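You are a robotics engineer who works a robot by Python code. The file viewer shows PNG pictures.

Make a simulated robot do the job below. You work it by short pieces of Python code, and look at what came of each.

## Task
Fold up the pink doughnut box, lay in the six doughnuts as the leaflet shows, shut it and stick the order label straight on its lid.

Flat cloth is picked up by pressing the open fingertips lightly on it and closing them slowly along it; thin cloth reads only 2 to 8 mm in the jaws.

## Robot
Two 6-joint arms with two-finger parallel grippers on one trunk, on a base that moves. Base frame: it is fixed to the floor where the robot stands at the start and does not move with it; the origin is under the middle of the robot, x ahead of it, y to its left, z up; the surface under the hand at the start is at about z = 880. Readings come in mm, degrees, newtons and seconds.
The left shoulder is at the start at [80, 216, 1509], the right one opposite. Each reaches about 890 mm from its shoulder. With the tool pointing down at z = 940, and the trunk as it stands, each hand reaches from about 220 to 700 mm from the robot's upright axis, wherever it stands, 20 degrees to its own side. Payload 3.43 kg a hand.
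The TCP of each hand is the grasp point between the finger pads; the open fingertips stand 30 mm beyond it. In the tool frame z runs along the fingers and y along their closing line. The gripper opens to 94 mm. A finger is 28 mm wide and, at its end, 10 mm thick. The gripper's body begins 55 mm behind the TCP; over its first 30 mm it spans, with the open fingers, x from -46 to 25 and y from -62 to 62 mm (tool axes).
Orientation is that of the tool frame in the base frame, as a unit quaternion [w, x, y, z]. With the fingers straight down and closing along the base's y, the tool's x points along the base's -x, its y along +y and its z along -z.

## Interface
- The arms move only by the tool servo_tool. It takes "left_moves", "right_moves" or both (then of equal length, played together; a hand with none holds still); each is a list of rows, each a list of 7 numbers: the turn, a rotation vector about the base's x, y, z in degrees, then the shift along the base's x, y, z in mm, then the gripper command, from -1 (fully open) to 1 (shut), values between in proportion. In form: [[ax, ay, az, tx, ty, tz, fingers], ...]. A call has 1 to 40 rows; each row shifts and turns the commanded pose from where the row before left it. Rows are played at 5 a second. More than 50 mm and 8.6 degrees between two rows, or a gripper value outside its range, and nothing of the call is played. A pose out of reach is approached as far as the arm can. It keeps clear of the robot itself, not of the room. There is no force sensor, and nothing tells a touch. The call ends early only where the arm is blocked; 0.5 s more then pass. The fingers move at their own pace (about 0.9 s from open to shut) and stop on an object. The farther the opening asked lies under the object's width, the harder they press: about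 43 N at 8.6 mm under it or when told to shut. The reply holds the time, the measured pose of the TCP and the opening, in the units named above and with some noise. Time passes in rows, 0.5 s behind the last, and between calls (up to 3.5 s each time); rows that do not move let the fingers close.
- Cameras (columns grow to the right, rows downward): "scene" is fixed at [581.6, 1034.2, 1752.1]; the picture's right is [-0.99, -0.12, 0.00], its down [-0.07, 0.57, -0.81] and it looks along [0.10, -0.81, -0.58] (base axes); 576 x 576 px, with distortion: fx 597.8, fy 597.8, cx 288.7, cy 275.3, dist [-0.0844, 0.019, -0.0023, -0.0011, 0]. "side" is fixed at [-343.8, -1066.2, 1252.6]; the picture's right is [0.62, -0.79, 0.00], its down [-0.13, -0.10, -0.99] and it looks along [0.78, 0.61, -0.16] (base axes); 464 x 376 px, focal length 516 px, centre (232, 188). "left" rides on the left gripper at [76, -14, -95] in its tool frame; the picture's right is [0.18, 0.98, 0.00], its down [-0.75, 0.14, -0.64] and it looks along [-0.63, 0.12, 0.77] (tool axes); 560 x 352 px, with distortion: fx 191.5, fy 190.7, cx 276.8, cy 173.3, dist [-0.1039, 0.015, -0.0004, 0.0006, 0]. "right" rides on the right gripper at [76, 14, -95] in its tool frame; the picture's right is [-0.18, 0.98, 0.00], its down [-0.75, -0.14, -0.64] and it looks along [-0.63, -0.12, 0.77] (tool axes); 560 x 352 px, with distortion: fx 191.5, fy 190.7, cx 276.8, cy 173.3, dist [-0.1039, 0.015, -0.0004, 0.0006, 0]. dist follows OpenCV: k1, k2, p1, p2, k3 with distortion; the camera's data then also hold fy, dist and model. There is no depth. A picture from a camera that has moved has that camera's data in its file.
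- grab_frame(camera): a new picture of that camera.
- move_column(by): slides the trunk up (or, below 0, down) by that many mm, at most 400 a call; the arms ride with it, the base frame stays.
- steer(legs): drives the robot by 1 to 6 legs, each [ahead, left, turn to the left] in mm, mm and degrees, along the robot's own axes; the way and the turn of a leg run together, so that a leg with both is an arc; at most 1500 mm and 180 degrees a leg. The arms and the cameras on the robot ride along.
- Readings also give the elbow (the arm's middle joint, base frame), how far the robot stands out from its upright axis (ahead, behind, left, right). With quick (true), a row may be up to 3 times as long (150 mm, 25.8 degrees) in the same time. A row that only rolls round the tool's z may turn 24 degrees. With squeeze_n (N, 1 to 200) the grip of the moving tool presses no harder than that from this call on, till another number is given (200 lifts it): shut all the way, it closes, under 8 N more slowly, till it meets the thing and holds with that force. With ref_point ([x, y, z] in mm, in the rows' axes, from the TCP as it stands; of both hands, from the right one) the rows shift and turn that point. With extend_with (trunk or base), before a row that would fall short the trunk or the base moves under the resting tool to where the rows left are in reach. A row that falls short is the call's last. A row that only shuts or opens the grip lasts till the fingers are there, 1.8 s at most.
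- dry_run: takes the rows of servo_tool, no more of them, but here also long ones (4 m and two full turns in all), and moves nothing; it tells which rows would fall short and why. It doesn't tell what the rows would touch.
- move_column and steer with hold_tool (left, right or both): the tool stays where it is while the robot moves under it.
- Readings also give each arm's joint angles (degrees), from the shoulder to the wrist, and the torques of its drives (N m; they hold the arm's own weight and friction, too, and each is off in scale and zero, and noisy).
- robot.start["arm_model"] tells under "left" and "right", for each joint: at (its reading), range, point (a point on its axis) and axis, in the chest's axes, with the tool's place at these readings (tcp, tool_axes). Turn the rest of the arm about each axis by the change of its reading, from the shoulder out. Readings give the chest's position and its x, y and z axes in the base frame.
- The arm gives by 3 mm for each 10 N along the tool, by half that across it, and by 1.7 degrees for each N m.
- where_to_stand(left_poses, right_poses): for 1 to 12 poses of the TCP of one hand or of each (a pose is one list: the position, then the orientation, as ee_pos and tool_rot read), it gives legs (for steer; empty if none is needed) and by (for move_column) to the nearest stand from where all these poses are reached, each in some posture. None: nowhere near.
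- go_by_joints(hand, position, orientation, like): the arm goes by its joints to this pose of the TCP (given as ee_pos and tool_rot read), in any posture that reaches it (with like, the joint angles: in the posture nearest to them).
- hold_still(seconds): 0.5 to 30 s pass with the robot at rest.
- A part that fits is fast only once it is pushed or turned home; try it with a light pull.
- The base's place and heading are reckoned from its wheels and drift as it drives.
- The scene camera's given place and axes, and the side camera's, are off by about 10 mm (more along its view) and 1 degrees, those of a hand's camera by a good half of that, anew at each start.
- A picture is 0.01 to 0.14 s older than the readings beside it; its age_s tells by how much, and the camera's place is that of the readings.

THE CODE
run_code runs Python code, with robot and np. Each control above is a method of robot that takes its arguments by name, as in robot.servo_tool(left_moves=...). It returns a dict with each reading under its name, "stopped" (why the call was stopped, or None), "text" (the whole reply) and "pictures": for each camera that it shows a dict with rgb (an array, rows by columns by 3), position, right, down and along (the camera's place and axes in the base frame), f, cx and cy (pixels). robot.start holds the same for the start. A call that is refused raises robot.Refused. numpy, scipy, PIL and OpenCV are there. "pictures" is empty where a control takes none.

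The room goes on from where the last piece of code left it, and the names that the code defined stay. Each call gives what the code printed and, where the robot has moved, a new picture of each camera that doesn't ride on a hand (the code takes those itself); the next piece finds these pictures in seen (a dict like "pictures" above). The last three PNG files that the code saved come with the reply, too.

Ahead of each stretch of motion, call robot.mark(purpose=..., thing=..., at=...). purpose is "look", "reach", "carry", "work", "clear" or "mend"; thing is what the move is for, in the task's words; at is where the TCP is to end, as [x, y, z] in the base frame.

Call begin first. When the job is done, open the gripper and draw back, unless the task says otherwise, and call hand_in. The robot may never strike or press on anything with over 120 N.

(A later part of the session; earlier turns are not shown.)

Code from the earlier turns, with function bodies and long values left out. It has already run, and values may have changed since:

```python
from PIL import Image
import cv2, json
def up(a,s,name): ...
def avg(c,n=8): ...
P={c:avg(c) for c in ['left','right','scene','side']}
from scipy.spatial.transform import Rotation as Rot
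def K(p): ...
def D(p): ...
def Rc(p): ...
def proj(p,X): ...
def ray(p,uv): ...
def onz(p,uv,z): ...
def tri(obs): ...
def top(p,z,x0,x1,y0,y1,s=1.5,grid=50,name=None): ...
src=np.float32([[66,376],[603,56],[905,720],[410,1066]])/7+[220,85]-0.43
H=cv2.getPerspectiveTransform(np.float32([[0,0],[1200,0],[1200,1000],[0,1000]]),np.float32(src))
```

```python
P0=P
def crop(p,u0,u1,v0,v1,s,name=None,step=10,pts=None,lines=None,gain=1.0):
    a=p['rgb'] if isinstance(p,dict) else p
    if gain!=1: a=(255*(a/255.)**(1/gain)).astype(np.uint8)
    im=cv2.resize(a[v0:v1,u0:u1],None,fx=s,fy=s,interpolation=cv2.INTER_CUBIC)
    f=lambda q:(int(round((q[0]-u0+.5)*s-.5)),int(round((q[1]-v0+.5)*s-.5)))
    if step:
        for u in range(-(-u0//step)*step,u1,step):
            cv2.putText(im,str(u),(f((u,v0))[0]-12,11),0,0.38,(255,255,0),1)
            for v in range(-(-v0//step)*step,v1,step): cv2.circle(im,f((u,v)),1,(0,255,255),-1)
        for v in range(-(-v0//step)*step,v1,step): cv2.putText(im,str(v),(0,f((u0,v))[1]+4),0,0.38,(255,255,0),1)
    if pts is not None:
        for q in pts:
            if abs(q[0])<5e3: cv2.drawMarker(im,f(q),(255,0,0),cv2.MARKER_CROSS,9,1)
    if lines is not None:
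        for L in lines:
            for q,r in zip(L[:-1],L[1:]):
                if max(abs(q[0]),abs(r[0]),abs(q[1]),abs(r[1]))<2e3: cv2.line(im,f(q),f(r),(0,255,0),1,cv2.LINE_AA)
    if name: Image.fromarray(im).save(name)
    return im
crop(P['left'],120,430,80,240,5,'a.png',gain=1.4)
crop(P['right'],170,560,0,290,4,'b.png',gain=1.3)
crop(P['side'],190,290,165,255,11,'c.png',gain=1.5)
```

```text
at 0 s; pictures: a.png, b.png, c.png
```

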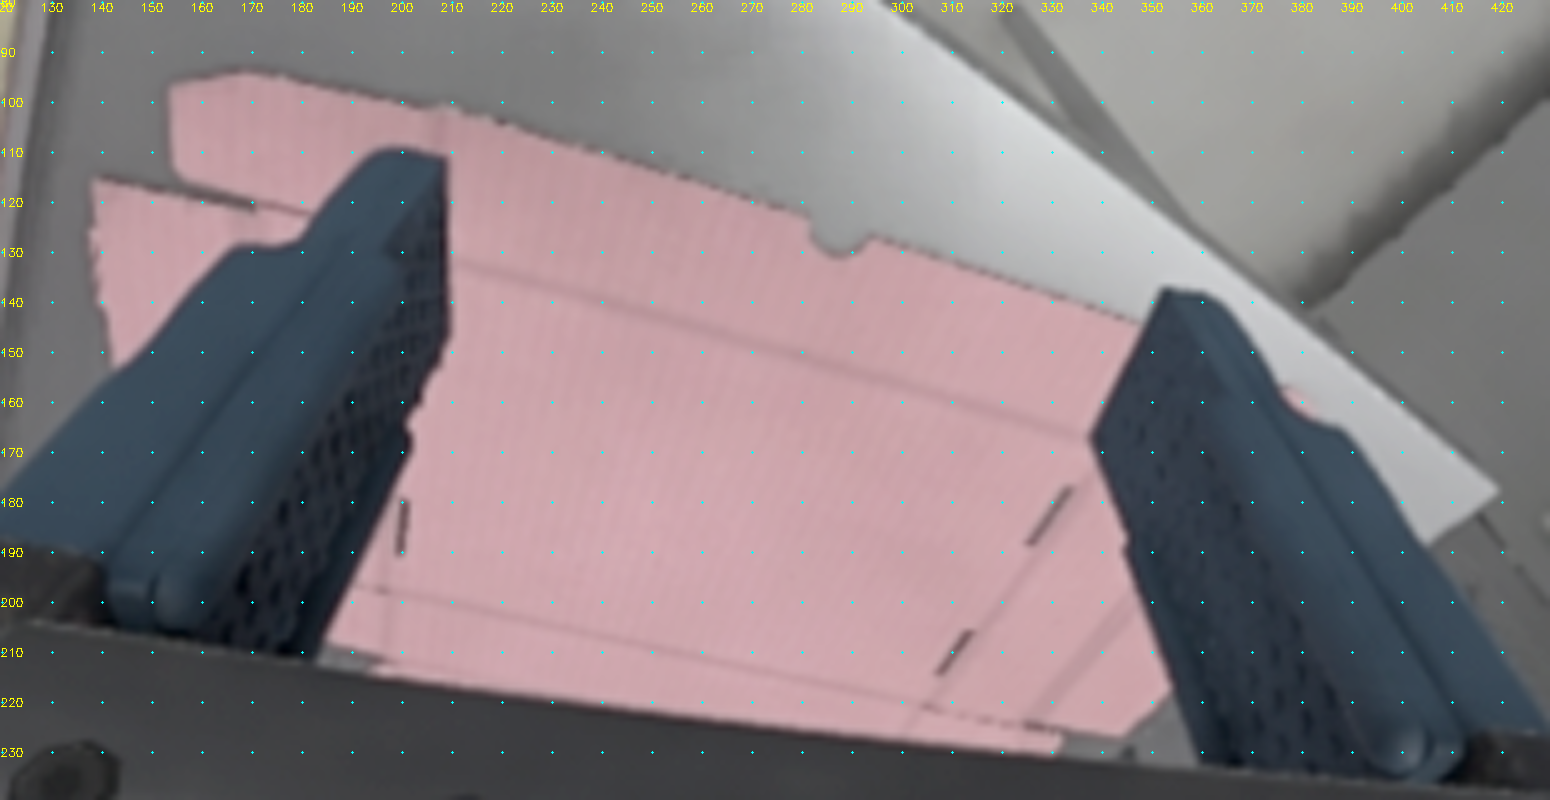

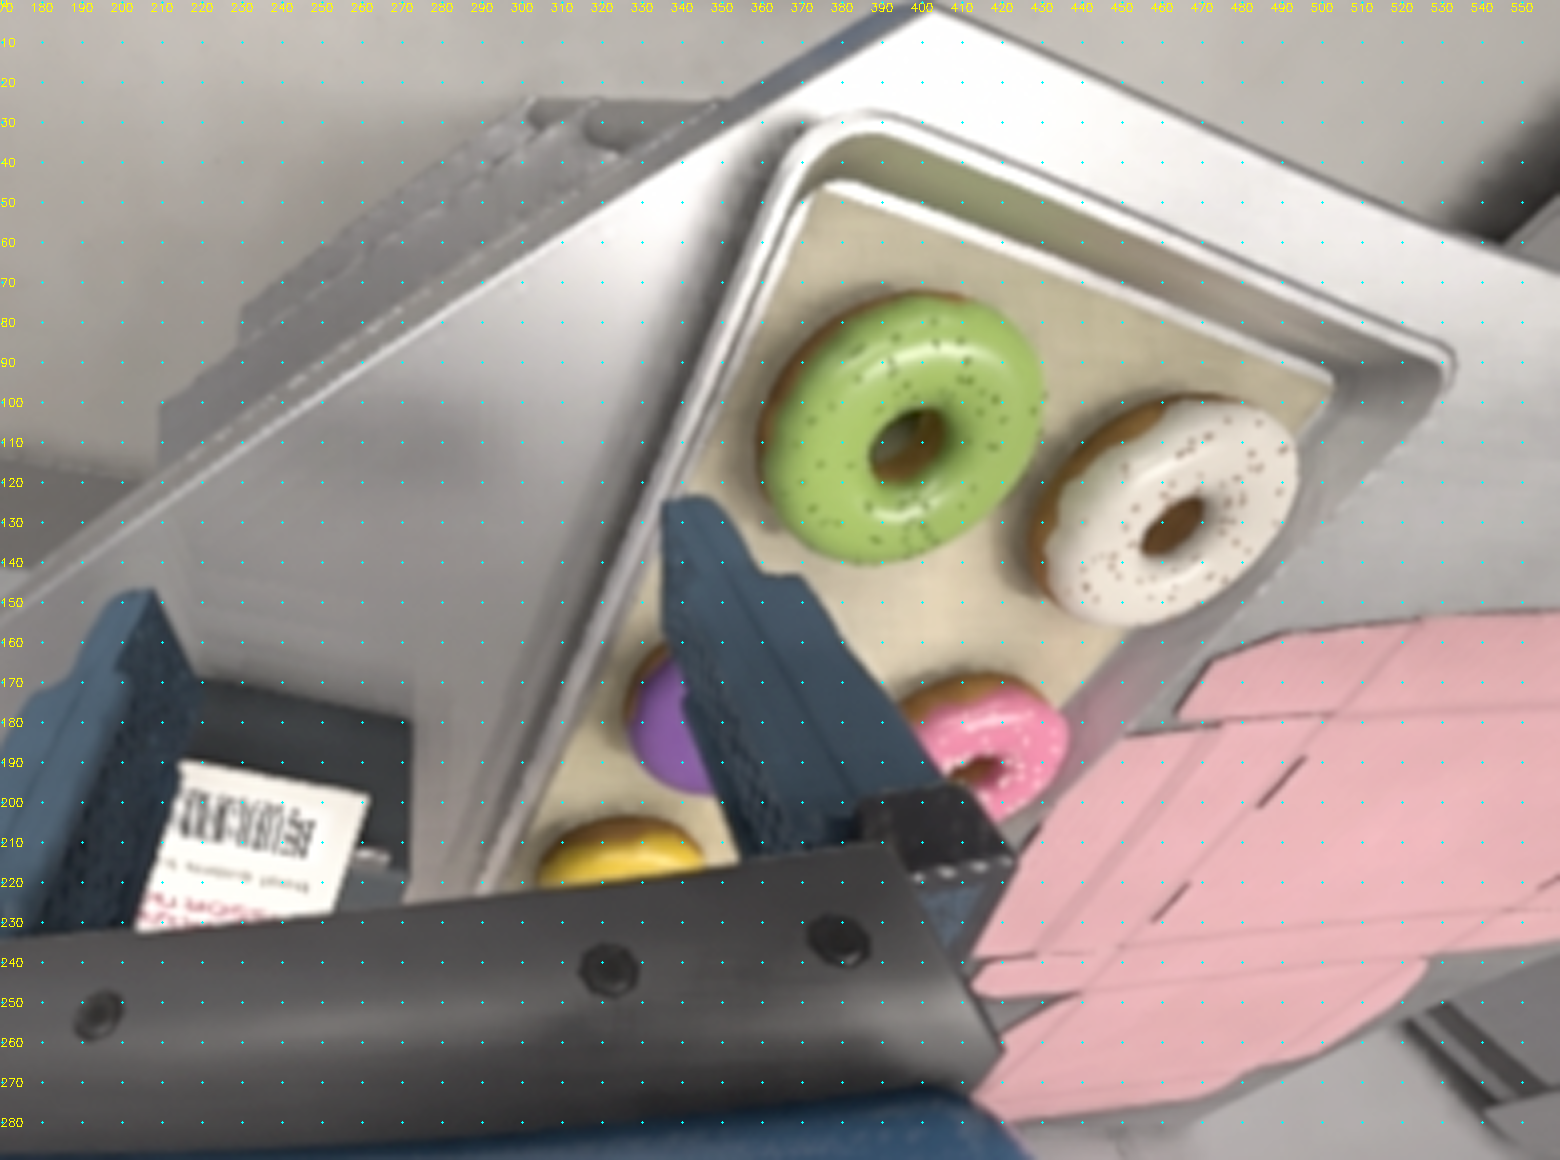

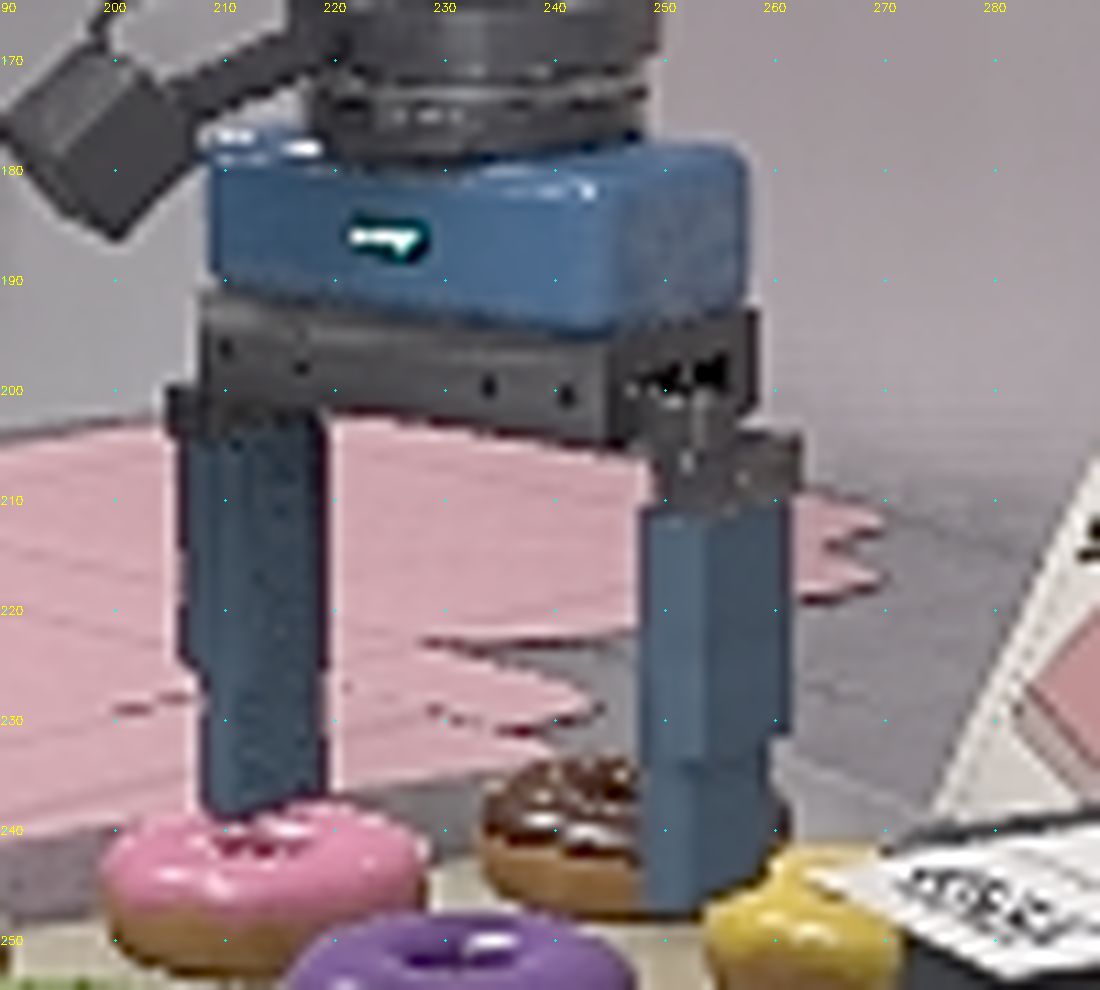

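```python
from scipy.optimize import least_squares
np.set_printoptions(precision=2,suppress=True,linewidth=160)
def q2R(q): return Rot.from_quat([q[1],q[2],q[3],q[0]]).as_matrix()
def R2q(R): q=Rot.from_matrix(R).as_quat(); return [q[3],q[0],q[1],q[2]]
S=robot.start
tips=np.array([[14,-47,30],[-14,-47,30],[14,47,30],[-14,47,30.]])
MOUNT={}
for h in ['left','right']:
    p=P0[h]; T=np.array(S[h+'_ee_pos']); R=q2R(S[h+'_tool_rot'])
    print(h,R.T@(p['position']-T),(Rc(p)@R).round(4))
    print(proj(p,T+tips@R.T))
crop(P0['scene'],345,405,195,295,11,'a.png',gain=1.5,pts=proj(P0['scene'],np.array(S['left_ee_pos'])+np.array([[14,57,-30],[-14,57,-30],[14,-47,-30],[-14,-47,-30]])))
crop(P0['right'],190,360,115,185,9,'b.png',gain=1.8)
crop(P0['side'],70,300,195,290,6,'c.png',gain=1.3)
```

```text
left [ 76.7 -13.9 -95.9] [[ 0.18  0.98  0.  ]
 [-0.75  0.14 -0.64]
 [-0.63  0.12  0.77]]
[[214.42 119.33]
 [214.87 151.87]
 [340.64 140.65]
 [327.96 168.87]]
right [ 75.4  13.6 -94.1] [[-0.18  0.98 -0.  ]
 [-0.75 -0.14 -0.64]
 [-0.63 -0.12  0.77]]
[[212.26 140.42]
 [225.19 169.03]
 [340.5  118.56]
 [339.93 151.68]]
at 0 s; pictures: a.png, b.png, c.png
```

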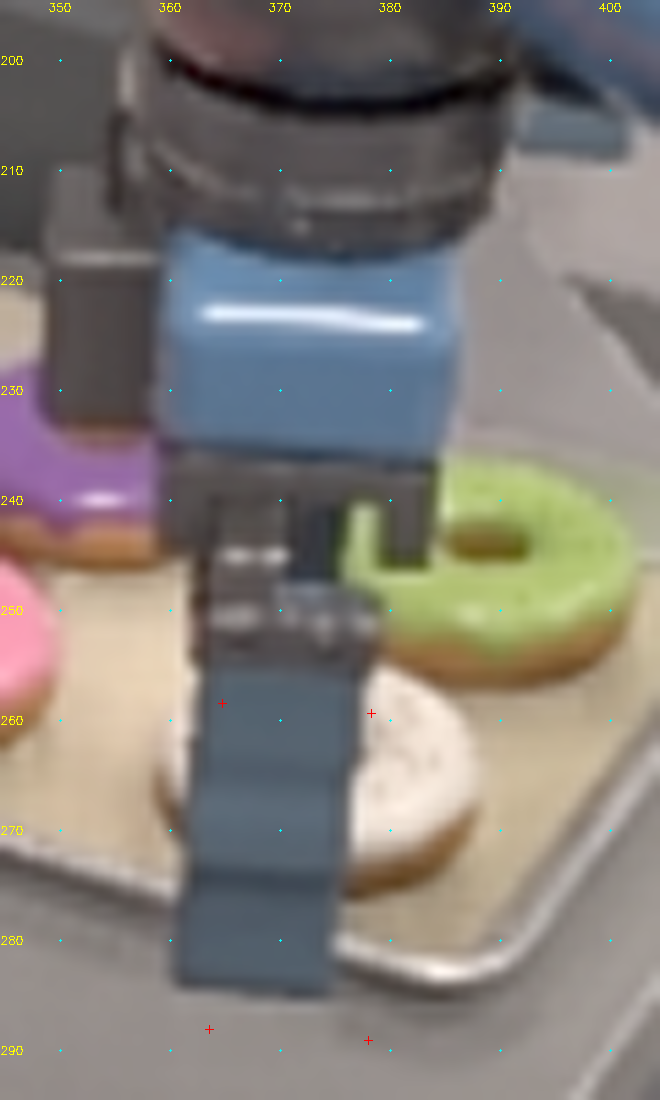

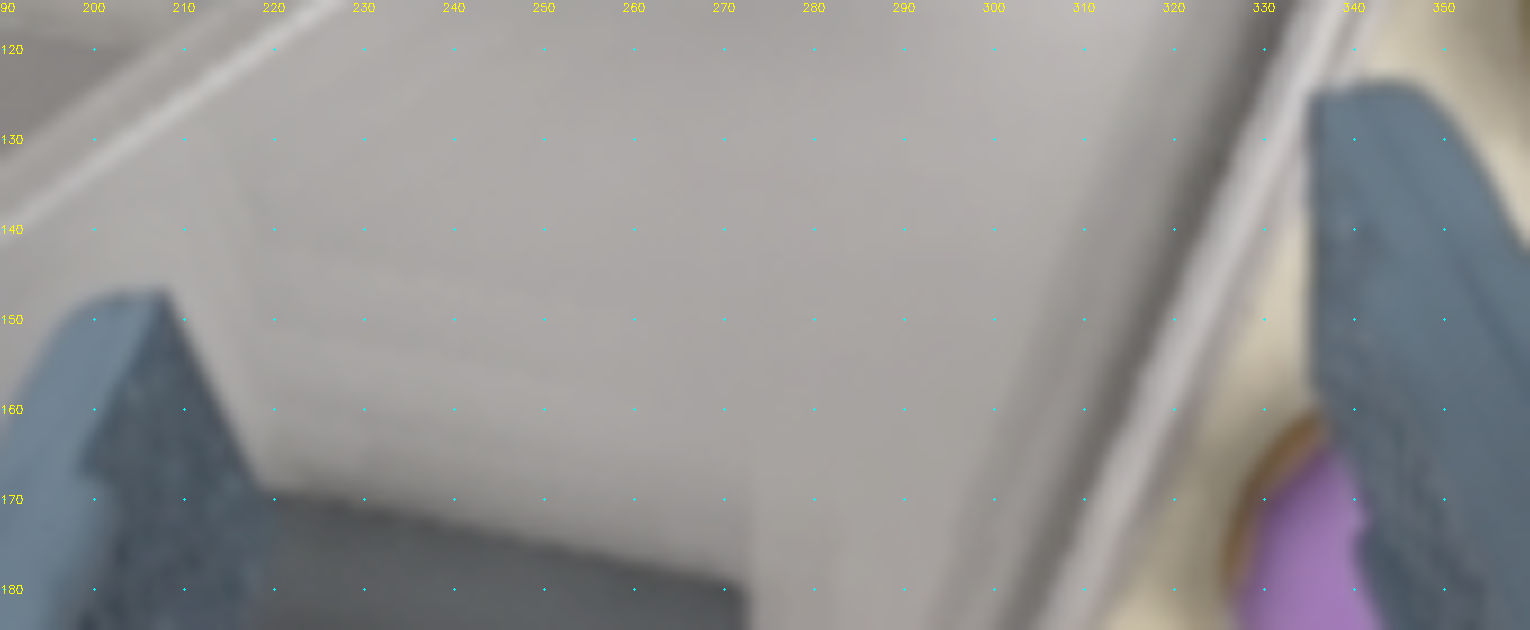

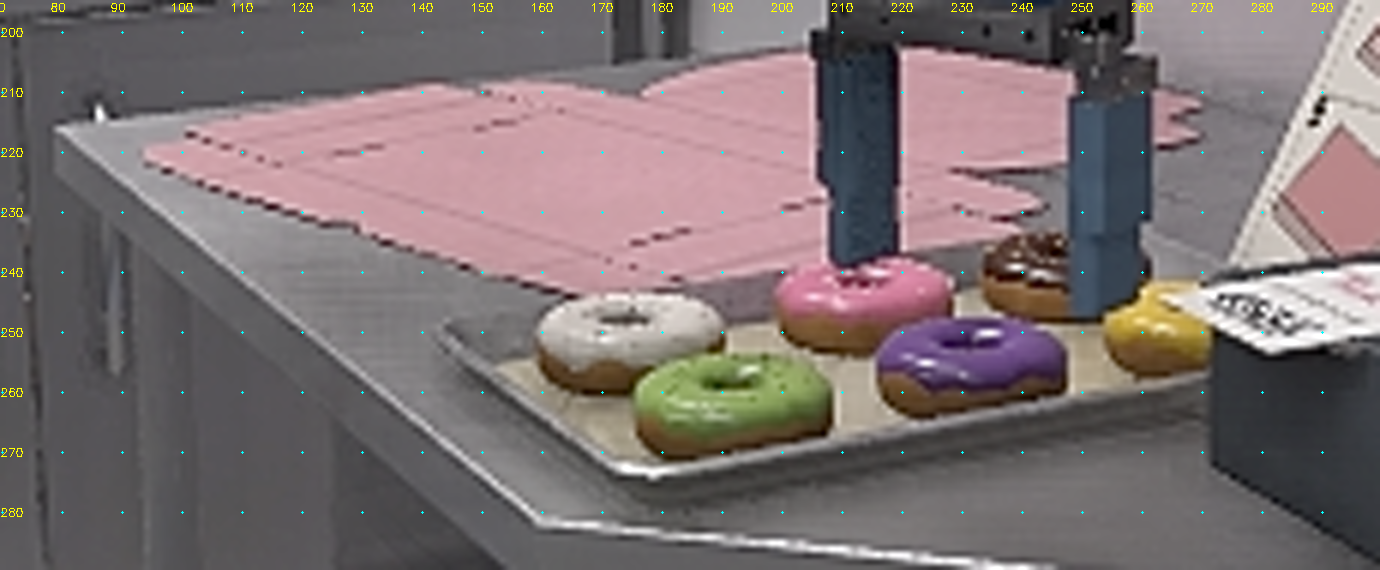

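```python
r=robot.grab_frame(camera='left'); print(r.keys(), r['text'])
MR={'left':Rc(P0['left'])@q2R(S['left_tool_rot']),'right':Rc(P0['right'])@q2R(S['right_tool_rot'])}  # rows: cam axes in tool
MT={'left':np.array([76,-14,-95.]),'right':np.array([76,14,-95.])}
for c in P0: P0[c]['cam']=c; P0[c]['stand']=0
def handpose(p):
    h=p['cam']; R=Rc(p).T@MR[h]; return p['position']-R@MT[h],R
def corr(p,c):
    R=Rc(p); q=dict(p); q['position']=p['position']+R.T@c[:3]
    R2=Rot.from_rotvec(np.radians(c[3:6])).as_matrix()@R
    q['right'],q['down'],q['along']=R2; return q
def sc5(x,y): return ((x+.5)/5-.5+90,(y+.5)/5-.5+255)
obs0={'scene':{'sLBb':sc5(646,552),'sLBf':sc5(729,568),'sLFb':sc5(864,594),'sLFf':sc5(950,609),'sRBb':sc5(831,187),'sRBf':sc5(901,200),'sRFb':sc5(1020,217),'sRFf':sc5(1094,230),
 'iRF':sc5(1180,99),'iRB':sc5(864,50),'iLB':sc5(500,747),'iLF':sc5(917,835),'fR':sc5(1255,255),'fL':sc5(1134,651),'bFL':sc5(1007,630),'bBL':sc5(585,549),'bBR':sc5(784,175),'bFR':sc5(1150,235),'notch':sc5(1175,435),'T_FL':(283,457.5),'T_FR':(424.5,258)},
 'left':{'sLFf':(333.8,176.8),'sLFb':(325.5,188.5),'sLBf':(313.8,205.8),'sLBb':(307,214.5),'sRBf':(200.5,179.5),'sRBb':(199.6,190.6),'iRF':(138,115),'iLB':(344,226.8),'T_FL':(419.5,177.3),'bBR':(197,197.8),'bBL':(305,221),'notch':(287,131),'fR':(208,100.8)},
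 'right':{'sRFf':(495.8,188.8),'sRFb':(483.8,201.3),'sRBf':(466.8,220.3),'sRBb':(457.5,230),'iRF':(450.5,182.8),'iRB':(412.5,239.3),'bFR':(498.5,178.5),'bBR':(447.5,236.3),'fR':(524,154.5),'T_FR':(403.5,2),'lab1':(261.8,198.2),'lab2':(214.5,189.3)},
 'side':{'T_FL':(79,216),'T_FR':(159.5,281.5),'sRFf':(174.5,235.5),'sRFb':(185,233),'sLFf':(125,220.7),'sLFb':(134,219.2),'sLBf':(148.5,216.6),'sLBb':(156.5,215),'lab1':(264,244),'lab2':(281,253.5),'iLF':(101,216.5)}}
TIP={'left':[(208.7,111),(210,145.5),(352.5,137),(337.6,167)],'right':[(207.9,146.6),(219.5,171),(335,125),(335.3,157)]}
TW={'left':[1,1,1,1],'right':[1,.2,1,.4]}
known=[('scene','left',(14,57,29),(374.8,285)),('scene','left',(-14,57,29),(360.3,284)),('side','right',(14,-47,30),(247.7,247))]
names=sorted({n for o in obs0.values() for n in o})
X0={}
for n in names:
    ob=[(P0[c],obs0[c][n]) for c in obs0 if n in obs0[c]]
    X0[n]=onz(*ob[0],885) if not n.startswith('lab') else tri(ob)[0]
cams=['scene','side','left','right']
SIG={'scene':[10,10,20,1,1,1],'side':[10,10,20,1,1,1],'left':[5,5,10,.6,.6,.6],'right':[5,5,10,.6,.6,.6]}
def unpack(x):
    C={c:x[6*i:6*i+6] for i,c in enumerate(cams)}; zt=x[24]
    return C,zt,{n:x[25+3*i:28+3*i] for i,n in enumerate(names)}
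def res(x):
    C,zt,X=unpack(x); r=[]; Q={c:corr(P0[c],C[c]) for c in cams}
    for c in cams:
        r+=list(C[c]/SIG[c])
        r+=list(((proj(Q[c],np.array([X[n] for n in obs0[c]]))-np.array(list(obs0[c].values())))/.6).ravel())
    for h in TIP:
        T,R=handpose(P0[h]); r+=list(((proj(Q[h],T+tips@R.T)-TIP[h])/.8*np.array(TW[h])[:,None]).ravel())
    for c,h,pt,uv in known:
        T,R=handpose(P0[h]); r+=list((proj(Q[c],T+R@pt)-uv)/.8)
    for n in names:
        if n.startswith('T_'): r.append((X[n][2]-zt)/.5)
        elif not n.startswith('lab'): r.append((X[n][2]-zt-1.5)/.3)
    return np.array(r)
x0=np.concatenate([np.zeros(24),[885]]+[X0[n] for n in names])
s=least_squares(res,x0,loss='soft_l1'); CAL,zt,X=unpack(s.x)
print(s.cost,zt,CAL); print(np.sqrt(np.diag(np.linalg.inv(s.jac.T@s.jac)))[:25])
for n in names: print(n,X[n])
```

```text
dict_keys(['stopped', 'text', 'taken', 'pictures']) taken
42.05960973485574 879.8727976618778 {'scene': array([-5.02, -0.48, -1.29,  0.42, -0.53,  0.51]), 'side': array([ 9.94,  6.44,  6.98, -0.08,  0.31, -0.79]), 'left': array([-3.42,  1.38, 16.9 , -0.51, -0.57,  0.1 ]), 'right': array([ 0.79, -2.51, -1.4 , -0.57, -0.87, -0.17])}
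[ 5.39  5.43 10.42  0.25  0.25  0.31  5.68  5.09 11.5   0.24  0.26  0.38  1.    0.97  0.8   0.33  0.38  0.22  1.11  1.01  1.55  0.35  0.36  0.22  1.81]
T_FL [666.43 380.03 879.71]
T_FR [ 378.7  -307.38  879.55]
bBL [852.72 171.69 881.37]
bBR [817.4  -93.73 881.26]
bFL [674.35 193.83 881.37]
bFR [638.8  -76.66 881.27]
fL [622.72 198.61 881.37]
fR [589.08 -61.64 881.33]
iLB [860.16 282.57 881.38]
iLF [695.49 303.08 881.37]
iRB [ 794.68 -193.59  881.5 ]
iRF [ 629.67 -178.51  881.48]
lab1 [ 527.77 -467.92  951.45]
lab2 [ 513.88 -518.72  942.36]
notch [616.83  70.07 881.43]
sLBb [826.77 169.91 881.34]
sLBf [791.52 174.9  881.39]
sLFb [734.2  182.11 881.39]
sLFf [698.99 186.37 881.45]
sRBb [792.73 -85.61 881.34]
sRBf [757.99 -80.73 881.36]
sRFb [699.71 -73.48 881.39]
sRFf [664.66 -68.07 881.43]
at 0 s; pictures: none, as the robot has not moved
```

```python
AM=S['arm_model']
def rv(v): return Rot.from_rotvec(np.radians(v)).as_matrix()
def Rx(a): return rv([a,0,0])
def Ry(a): return rv([0,a,0])
def Rz(a): return rv([0,0,a])
RD=np.diag([-1.,1,-1])
JI=[0,1,3,4,5,6]
def fk(h,q,full=False):
    m=AM[h]; R=np.eye(3); t=np.zeros(3); pts=[]
    for i in range(7):
        a=np.array(m['axis'][i]); p=np.array(m['point'][i]); pts.append(R@p+t)
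        if i==2: continue
        Ri=rv(a/np.linalg.norm(a)*(q[i]-m['at'][i])); t=t+R@(p-Ri@p); R=R@Ri
    T=R@np.array(m['tcp'])+t; Rt=R@np.array(m['tool_axes']).T
    return (T,Rt,pts) if full else (T,Rt)
def ik(h,T,R,q0=None):
    m=AM[h]; q0=np.array(m['at'] if q0 is None else q0,float); rg=np.array(m['range'])[JI]
    def f(x):
        q=np.zeros(7); q[JI]=x; t,r=fk(h,q)
        return np.r_[t-T,3*np.degrees(Rot.from_matrix(r@R.T).as_rotvec()),1e-3*(x-q0[JI])]
    s=least_squares(f,np.clip(q0[JI],rg[:,0]+.1,rg[:,1]-.1),bounds=(rg[:,0],rg[:,1]),max_nfev=60)
    q=np.zeros(7); q[JI]=s.x; return q,float(np.linalg.norm(s.fun[:6]))
TC=np.array([666.4,380,880.]); TY=-22.7
def tw(a,b,z=0): return TC+Rz(TY)@np.array([a,b,z])
def wt(p): return Rz(-TY)@(np.asarray(p,float)-TC)
bc=(X['bBL']+X['bBR']+X['bFL']+X['bFR'])/4; d=X['bBL']+X['bFL']-X['bBR']-X['bFR']; byaw=np.degrees(np.arctan2(-d[0],d[1]))
print(bc,byaw,wt(bc))
def test(stand,zc,poses):
    for nm,h,tip,R in poses:
        T=np.array(tip,float)-30*R[:,2]+[62-stand[0],-147-stand[1],880-zc]
        q,e=ik(h,T,R); print(' ',nm,h,q[JI].round(),round(e,1))
poses=[('drag0','right',(139-13,-126-48,0),Rz(15)@RD),('hold','right',(0,-50,0),RD),('holdt','right',(0,-50,0),Ry(-25)@RD),
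('front0','left',(-120,75,-25),Ry(-45)@RD),('front1','left',(-80,75,30),Ry(-45)@RD),
('lid0','left',(235,150,-20),Rz(-45)@Ry(-50)@RD),('lid1','left',(130,140,110),Rz(-70)@Ry(-50)@RD),('lid2','left',(40,140,100),Rz(-80)@Ry(-50)@RD),
('earF','left',(-110,190,15),RD),('earB','left',(110,200,15),Rx(-20)@RD),('side0','left',(0,230,-20),Rx(-40)@RD),('side1','left',(0,125,20),RD),('side2','left',(0,100,100),Rx(40)@RD),
('sideR','right',(-80,-200,-20),Ry(-45)@RD),('sideR1','right',(0,-125,20),RD)]
for st,zc in [((-380,-200),1400),((-400,-170),1380)]:
    print(st,zc); test(st,zc,poses)
o=top(corr(P0['scene'],CAL['scene']),881,250,1250,-750,450,1.1,name='a.png')
```

```text
[745.82  48.78 881.32] -7.53360006462131 [ 201.08 -274.92    1.32]
(-380, -200) 1400
  drag0 right [ -11.   24.   79.    0. -102.   -4.] 0.0
  hold right [ -31.   12.   96.    0. -108.   31.] 0.0
  holdt right [-40.  -2. 108. -16. -87.  38.] 0.0
  front0 left [-49. -38. 122. -39. -57.  63.] 0.0
  front1 left [-37. -34. 130. -29. -61.  43.] 0.0
  lid0 left [ 14.  22.  62.  47. -63. -73.] 0.0
  lid1 left [  19.   17.   93.   52. -102.  -73.] 0.0
  lid2 left [  23.    9.  103.   54. -113.  -80.] 0.0
  earF left [   6.  -14.  127.   -0. -113.   -6.] 0.0
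  earB left [  14.   22.   82.   20. -107.   -8.] 0.0
  side0 left [  31.   11.   84.   37. -113.  -22.] 0.0
  side1 left [  -6.    3.  110.    0. -114.    6.] 0.0
  side2 left [ -31.    6.  108.  -46. -115.    7.] 45.6
  sideR right [-31. -35. 122. -28. -49.  42.] 0.0
  sideR1 right [ -22.    7.  106.    0. -113.   22.] 0.0
(-400, -170) 1380
  drag0 right [  -7.   27.   78.    0. -104.   -8.] 0.0
  hold right [ -26.   13.   98.    0. -111.   26.] 0.0
  holdt right [-34.  -1. 112. -14. -89.  31.] 0.0
  front0 left [-51. -33. 123. -38. -64.  60.] 0.0
  front1 left [-41. -28. 131. -30. -68.  43.] 0.0
  lid0 left [ 10.  24.  63.  45. -62. -68.] 0.0
  lid1 left [  14.   20.   93.   51. -100.  -69.] 0.0
  lid2 left [  18.   11.  104.   55. -111.  -75.] 0.0
  earF left [  -1.  -11.  128.   -0. -115.    1.] 5.8
  earB left [  10.   25.   81.   21. -108.   -4.] 0.0
  side0 left [  26.   11.   87.   39. -113.  -15.] 0.0
  side1 left [ -10.    7.  109.    0. -115.   10.] 4.4
  side2 left [ -34.   11.  104.  -47. -115.    7.] 54.1
  sideR right [-16. -35. 125. -15. -47.  22.] 0.0
  sideR1 right [ -17.    9.  107.    0. -115.   17.] 3.0
at 0 s; pictures: a.png
```

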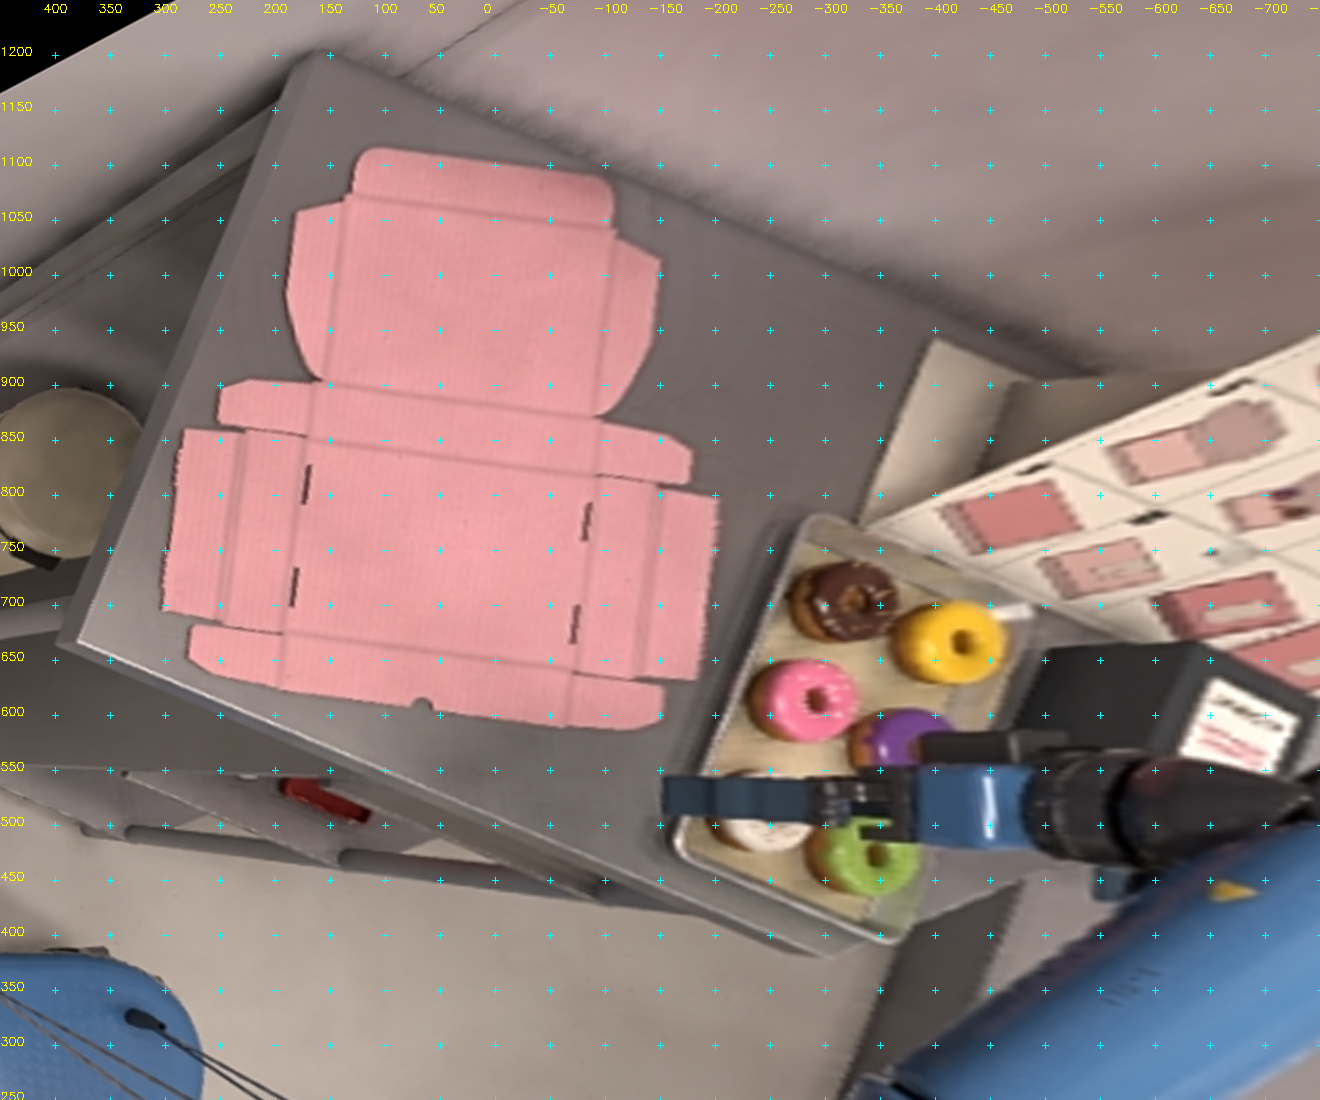

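```python
pl=corr(P0['left'],CAL['left'])
for uv in [(382,140),(445,78),(535,5)]: print(onz(pl,uv,0), onz(pl,uv,100))
ps=corr(P0['side'],CAL['side'])
print(tri([(pl,(522,45)),(ps,(63,262))]))
print(tw(-380,-200))
top(corr(P0['scene'],CAL['scene']),0,-400,1300,-700,900,.6,grid=100,name='a.png')
top(pl,0,-400,1300,-700,1400,.5,grid=100,name='b.png')
```

```text
[974.96 898.18   0.  ] [932.43 823.79 100.  ]
[ 485.14 1081.33    0.  ] [484.27 991.37 100.  ]
[  65.8  1307.21    0.  ] [ 100.58 1198.03  100.  ]
(array([456.85, 273.74, 859.28]), [91.12174953390851, 91.12174953390861])
[238.65 342.14 880.  ]
at 0 s; pictures: a.png, b.png
```

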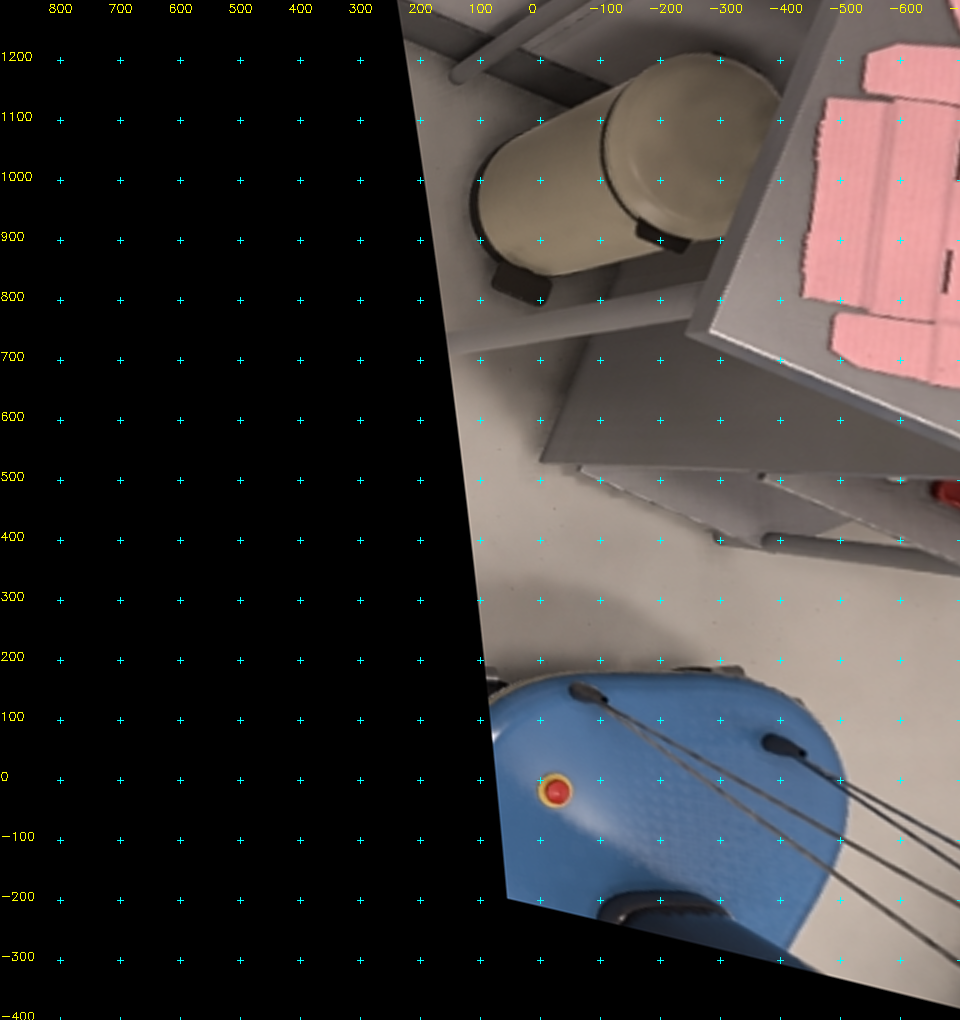

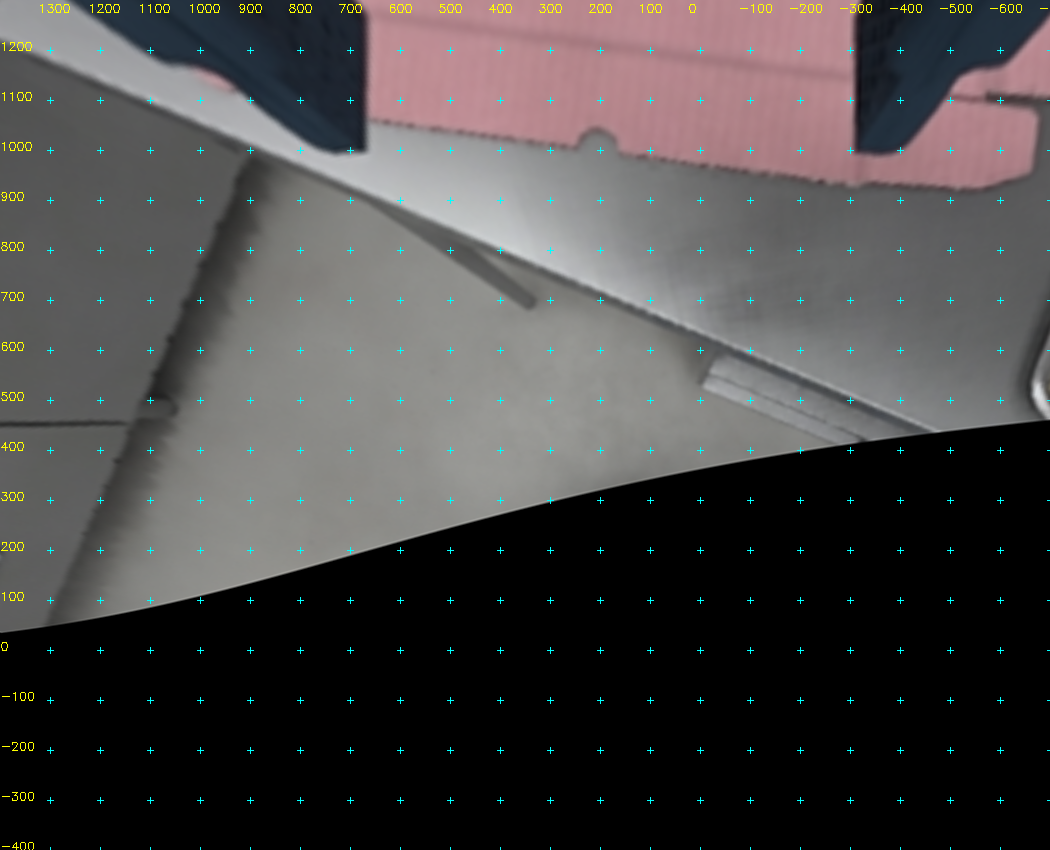

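```python
LAST=dict(S)
def upd(r):
    global LAST
    LAST=r
    if r.get('stopped'): print('STOPPED',r['stopped'])
    return r
def leg_to(xy,head):
    x,y,hd=LAST['robot x, y, heading']; th=np.radians(head-hd); d=(Rz(-hd)@np.array([xy[0]-x,xy[1]-y,0]))[:2]
    if abs(th)>1e-4:
        V=np.array([[np.sin(th),-(1-np.cos(th))],[1-np.cos(th),np.sin(th)]])/th; d=np.linalg.solve(V,d)
    return [float(d[0]),float(d[1]),float(np.degrees(th))]
lg=leg_to(tw(-380,-200),TY); print(lg)
robot.mark(purpose='reach',thing='pink doughnut box',at=[740,160,1092])
r=upd(robot.steer(legs=[lg])); print(r['text'])
def snap(cs=('left','right','scene','side'),n=4,stand=1):
    o={}
    for c in cs: o[c]=avg(c,n); o[c]['cam']=c; o[c]['stand']=stand
    return o
P1=snap()
up(P1['left']['rgb'],2.5,'a.png'); up(P1['right']['rgb'],2.5,'b.png')
```

```text
[167.9713145251855, 387.8339810755949, -22.599999999999998]
t: 2.8
left_ee_pos: [746.1, 174.1, 1092.9]
left_tool_rot: [0.0, 0.193, 0.981, 0.0]
left_gripper_width: 94.0
left_joint angles: [-21.0, 25.2, 0.0, 90.0, 0.0, -115.1, 21.0]
left_joint torques: [-0.51, 12.46, -0.83, 7.04, -0.24, -0.02, -0.03]
left_elbow: [530.8, 386.6, 1196.3]
right_ee_pos: [492.5, -240.9, 998.1]
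right_tool_rot: [0.0, 0.194, 0.981, 0.001]
right_gripper_width: 94.3
right_joint angles: [30.8, 14.3, 0.0, 89.2, 0.0, -103.5, -30.8]
right_joint torques: [-0.51, 12.57, -0.5, 5.89, 0.01, -0.16, 0.04]
right_elbow: [304.6, 16.4, 1165.5]
trunk travel left (down, up): [-840.0, 0.0]
robot x, y, heading: [235.5, 340.7, -22.3]
stands out: [588.0, 395.0, 356.0, 506.0]
chest position: [234.5, 341.1, 1508.3]
chest axes: [[0.9252, -0.3795, 0.0008], [0.3795, 0.9252, 0.002], [-0.0015, -0.0016, 1.0]]
at 3 s; pictures: scene, side, a.png, b.png
```

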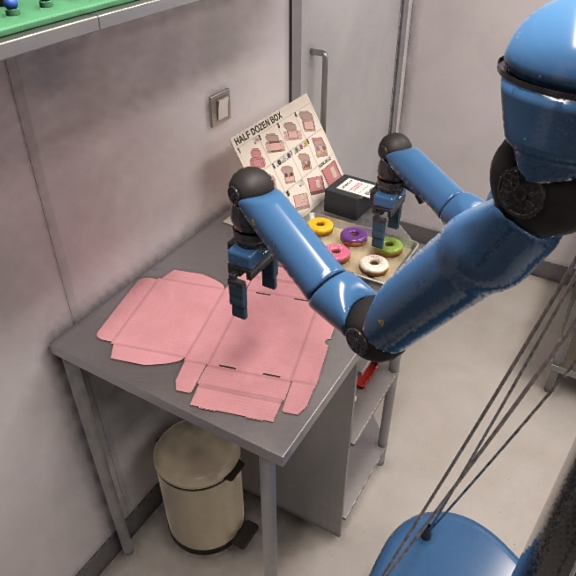

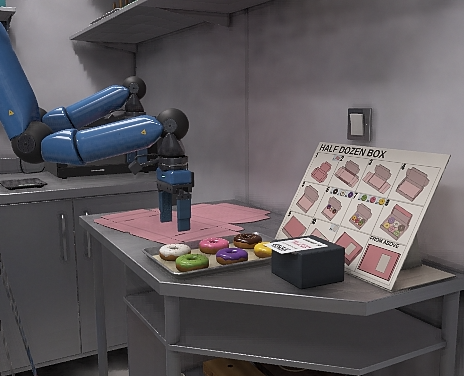

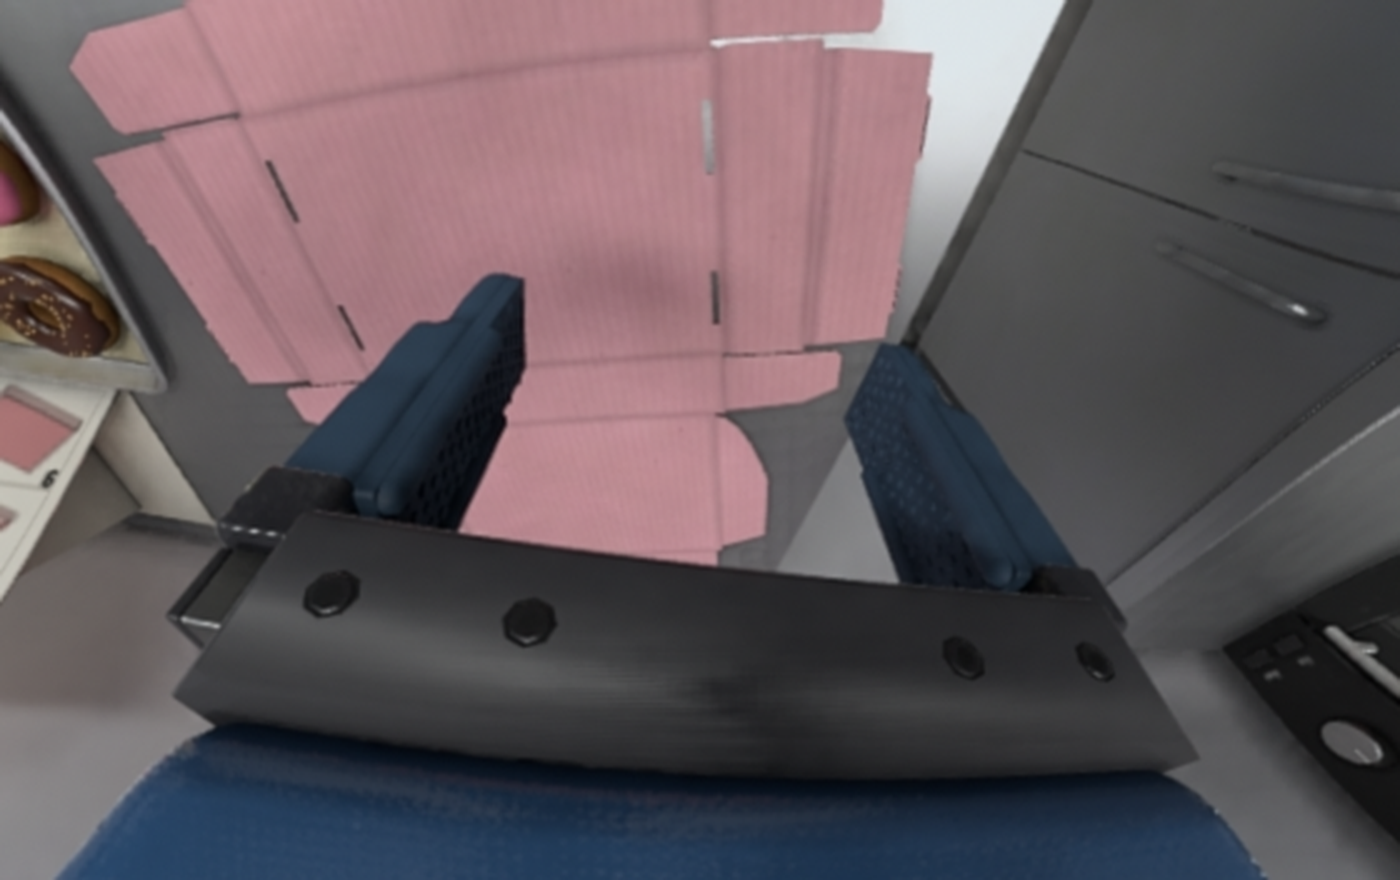

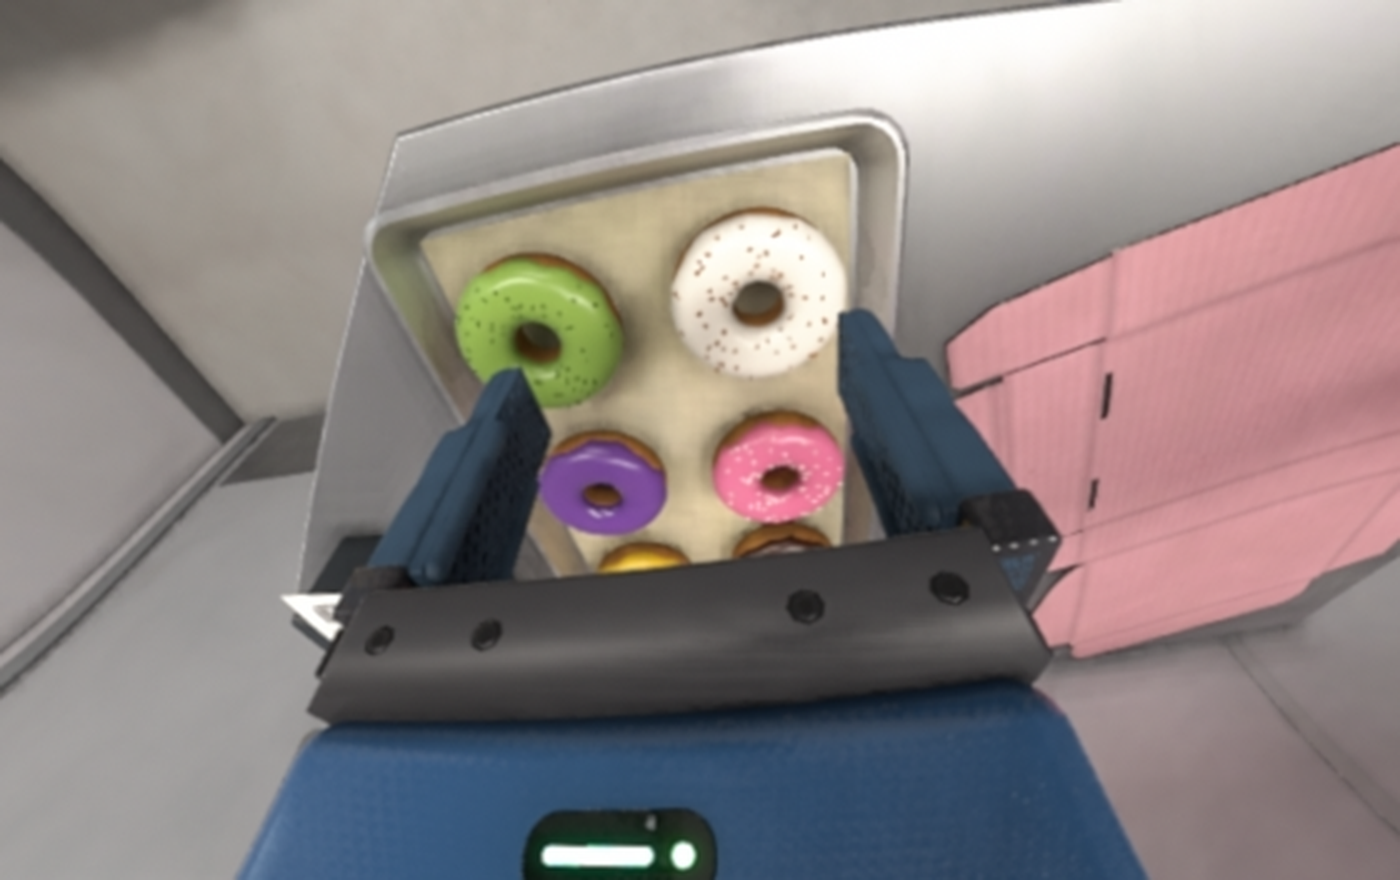

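```python
def hp(h): return handpose(P1[h])
cor=np.array([[sx*14,y,30] for sx in (1,-1) for y in (-57,-47,47,57)],float)
sc=corr(P1['scene'],CAL['scene']); sd=corr(P1['side'],CAL['side'])
T,R=hp('left'); a=crop(sc,220,290,240,325,9,pts=proj(sc,T+cor@R.T),gain=1.4)
T,R=hp('right'); b=crop(sc,360,420,180,265,9,pts=proj(sc,T+cor@R.T),gain=1.4)
Image.fromarray(np.hstack([a,b])).save('a.png')
crop(sd,140,210,160,240,10,'b.png',pts=proj(sd,T+cor@R.T),gain=1.4)
pl=corr(P1['left'],CAL['left'])
top(pl,881.5,560,1000,-230,330,2.5,grid=0,name='c.png')
```

```text
at 3 s; pictures: a.png, b.png, c.png
```

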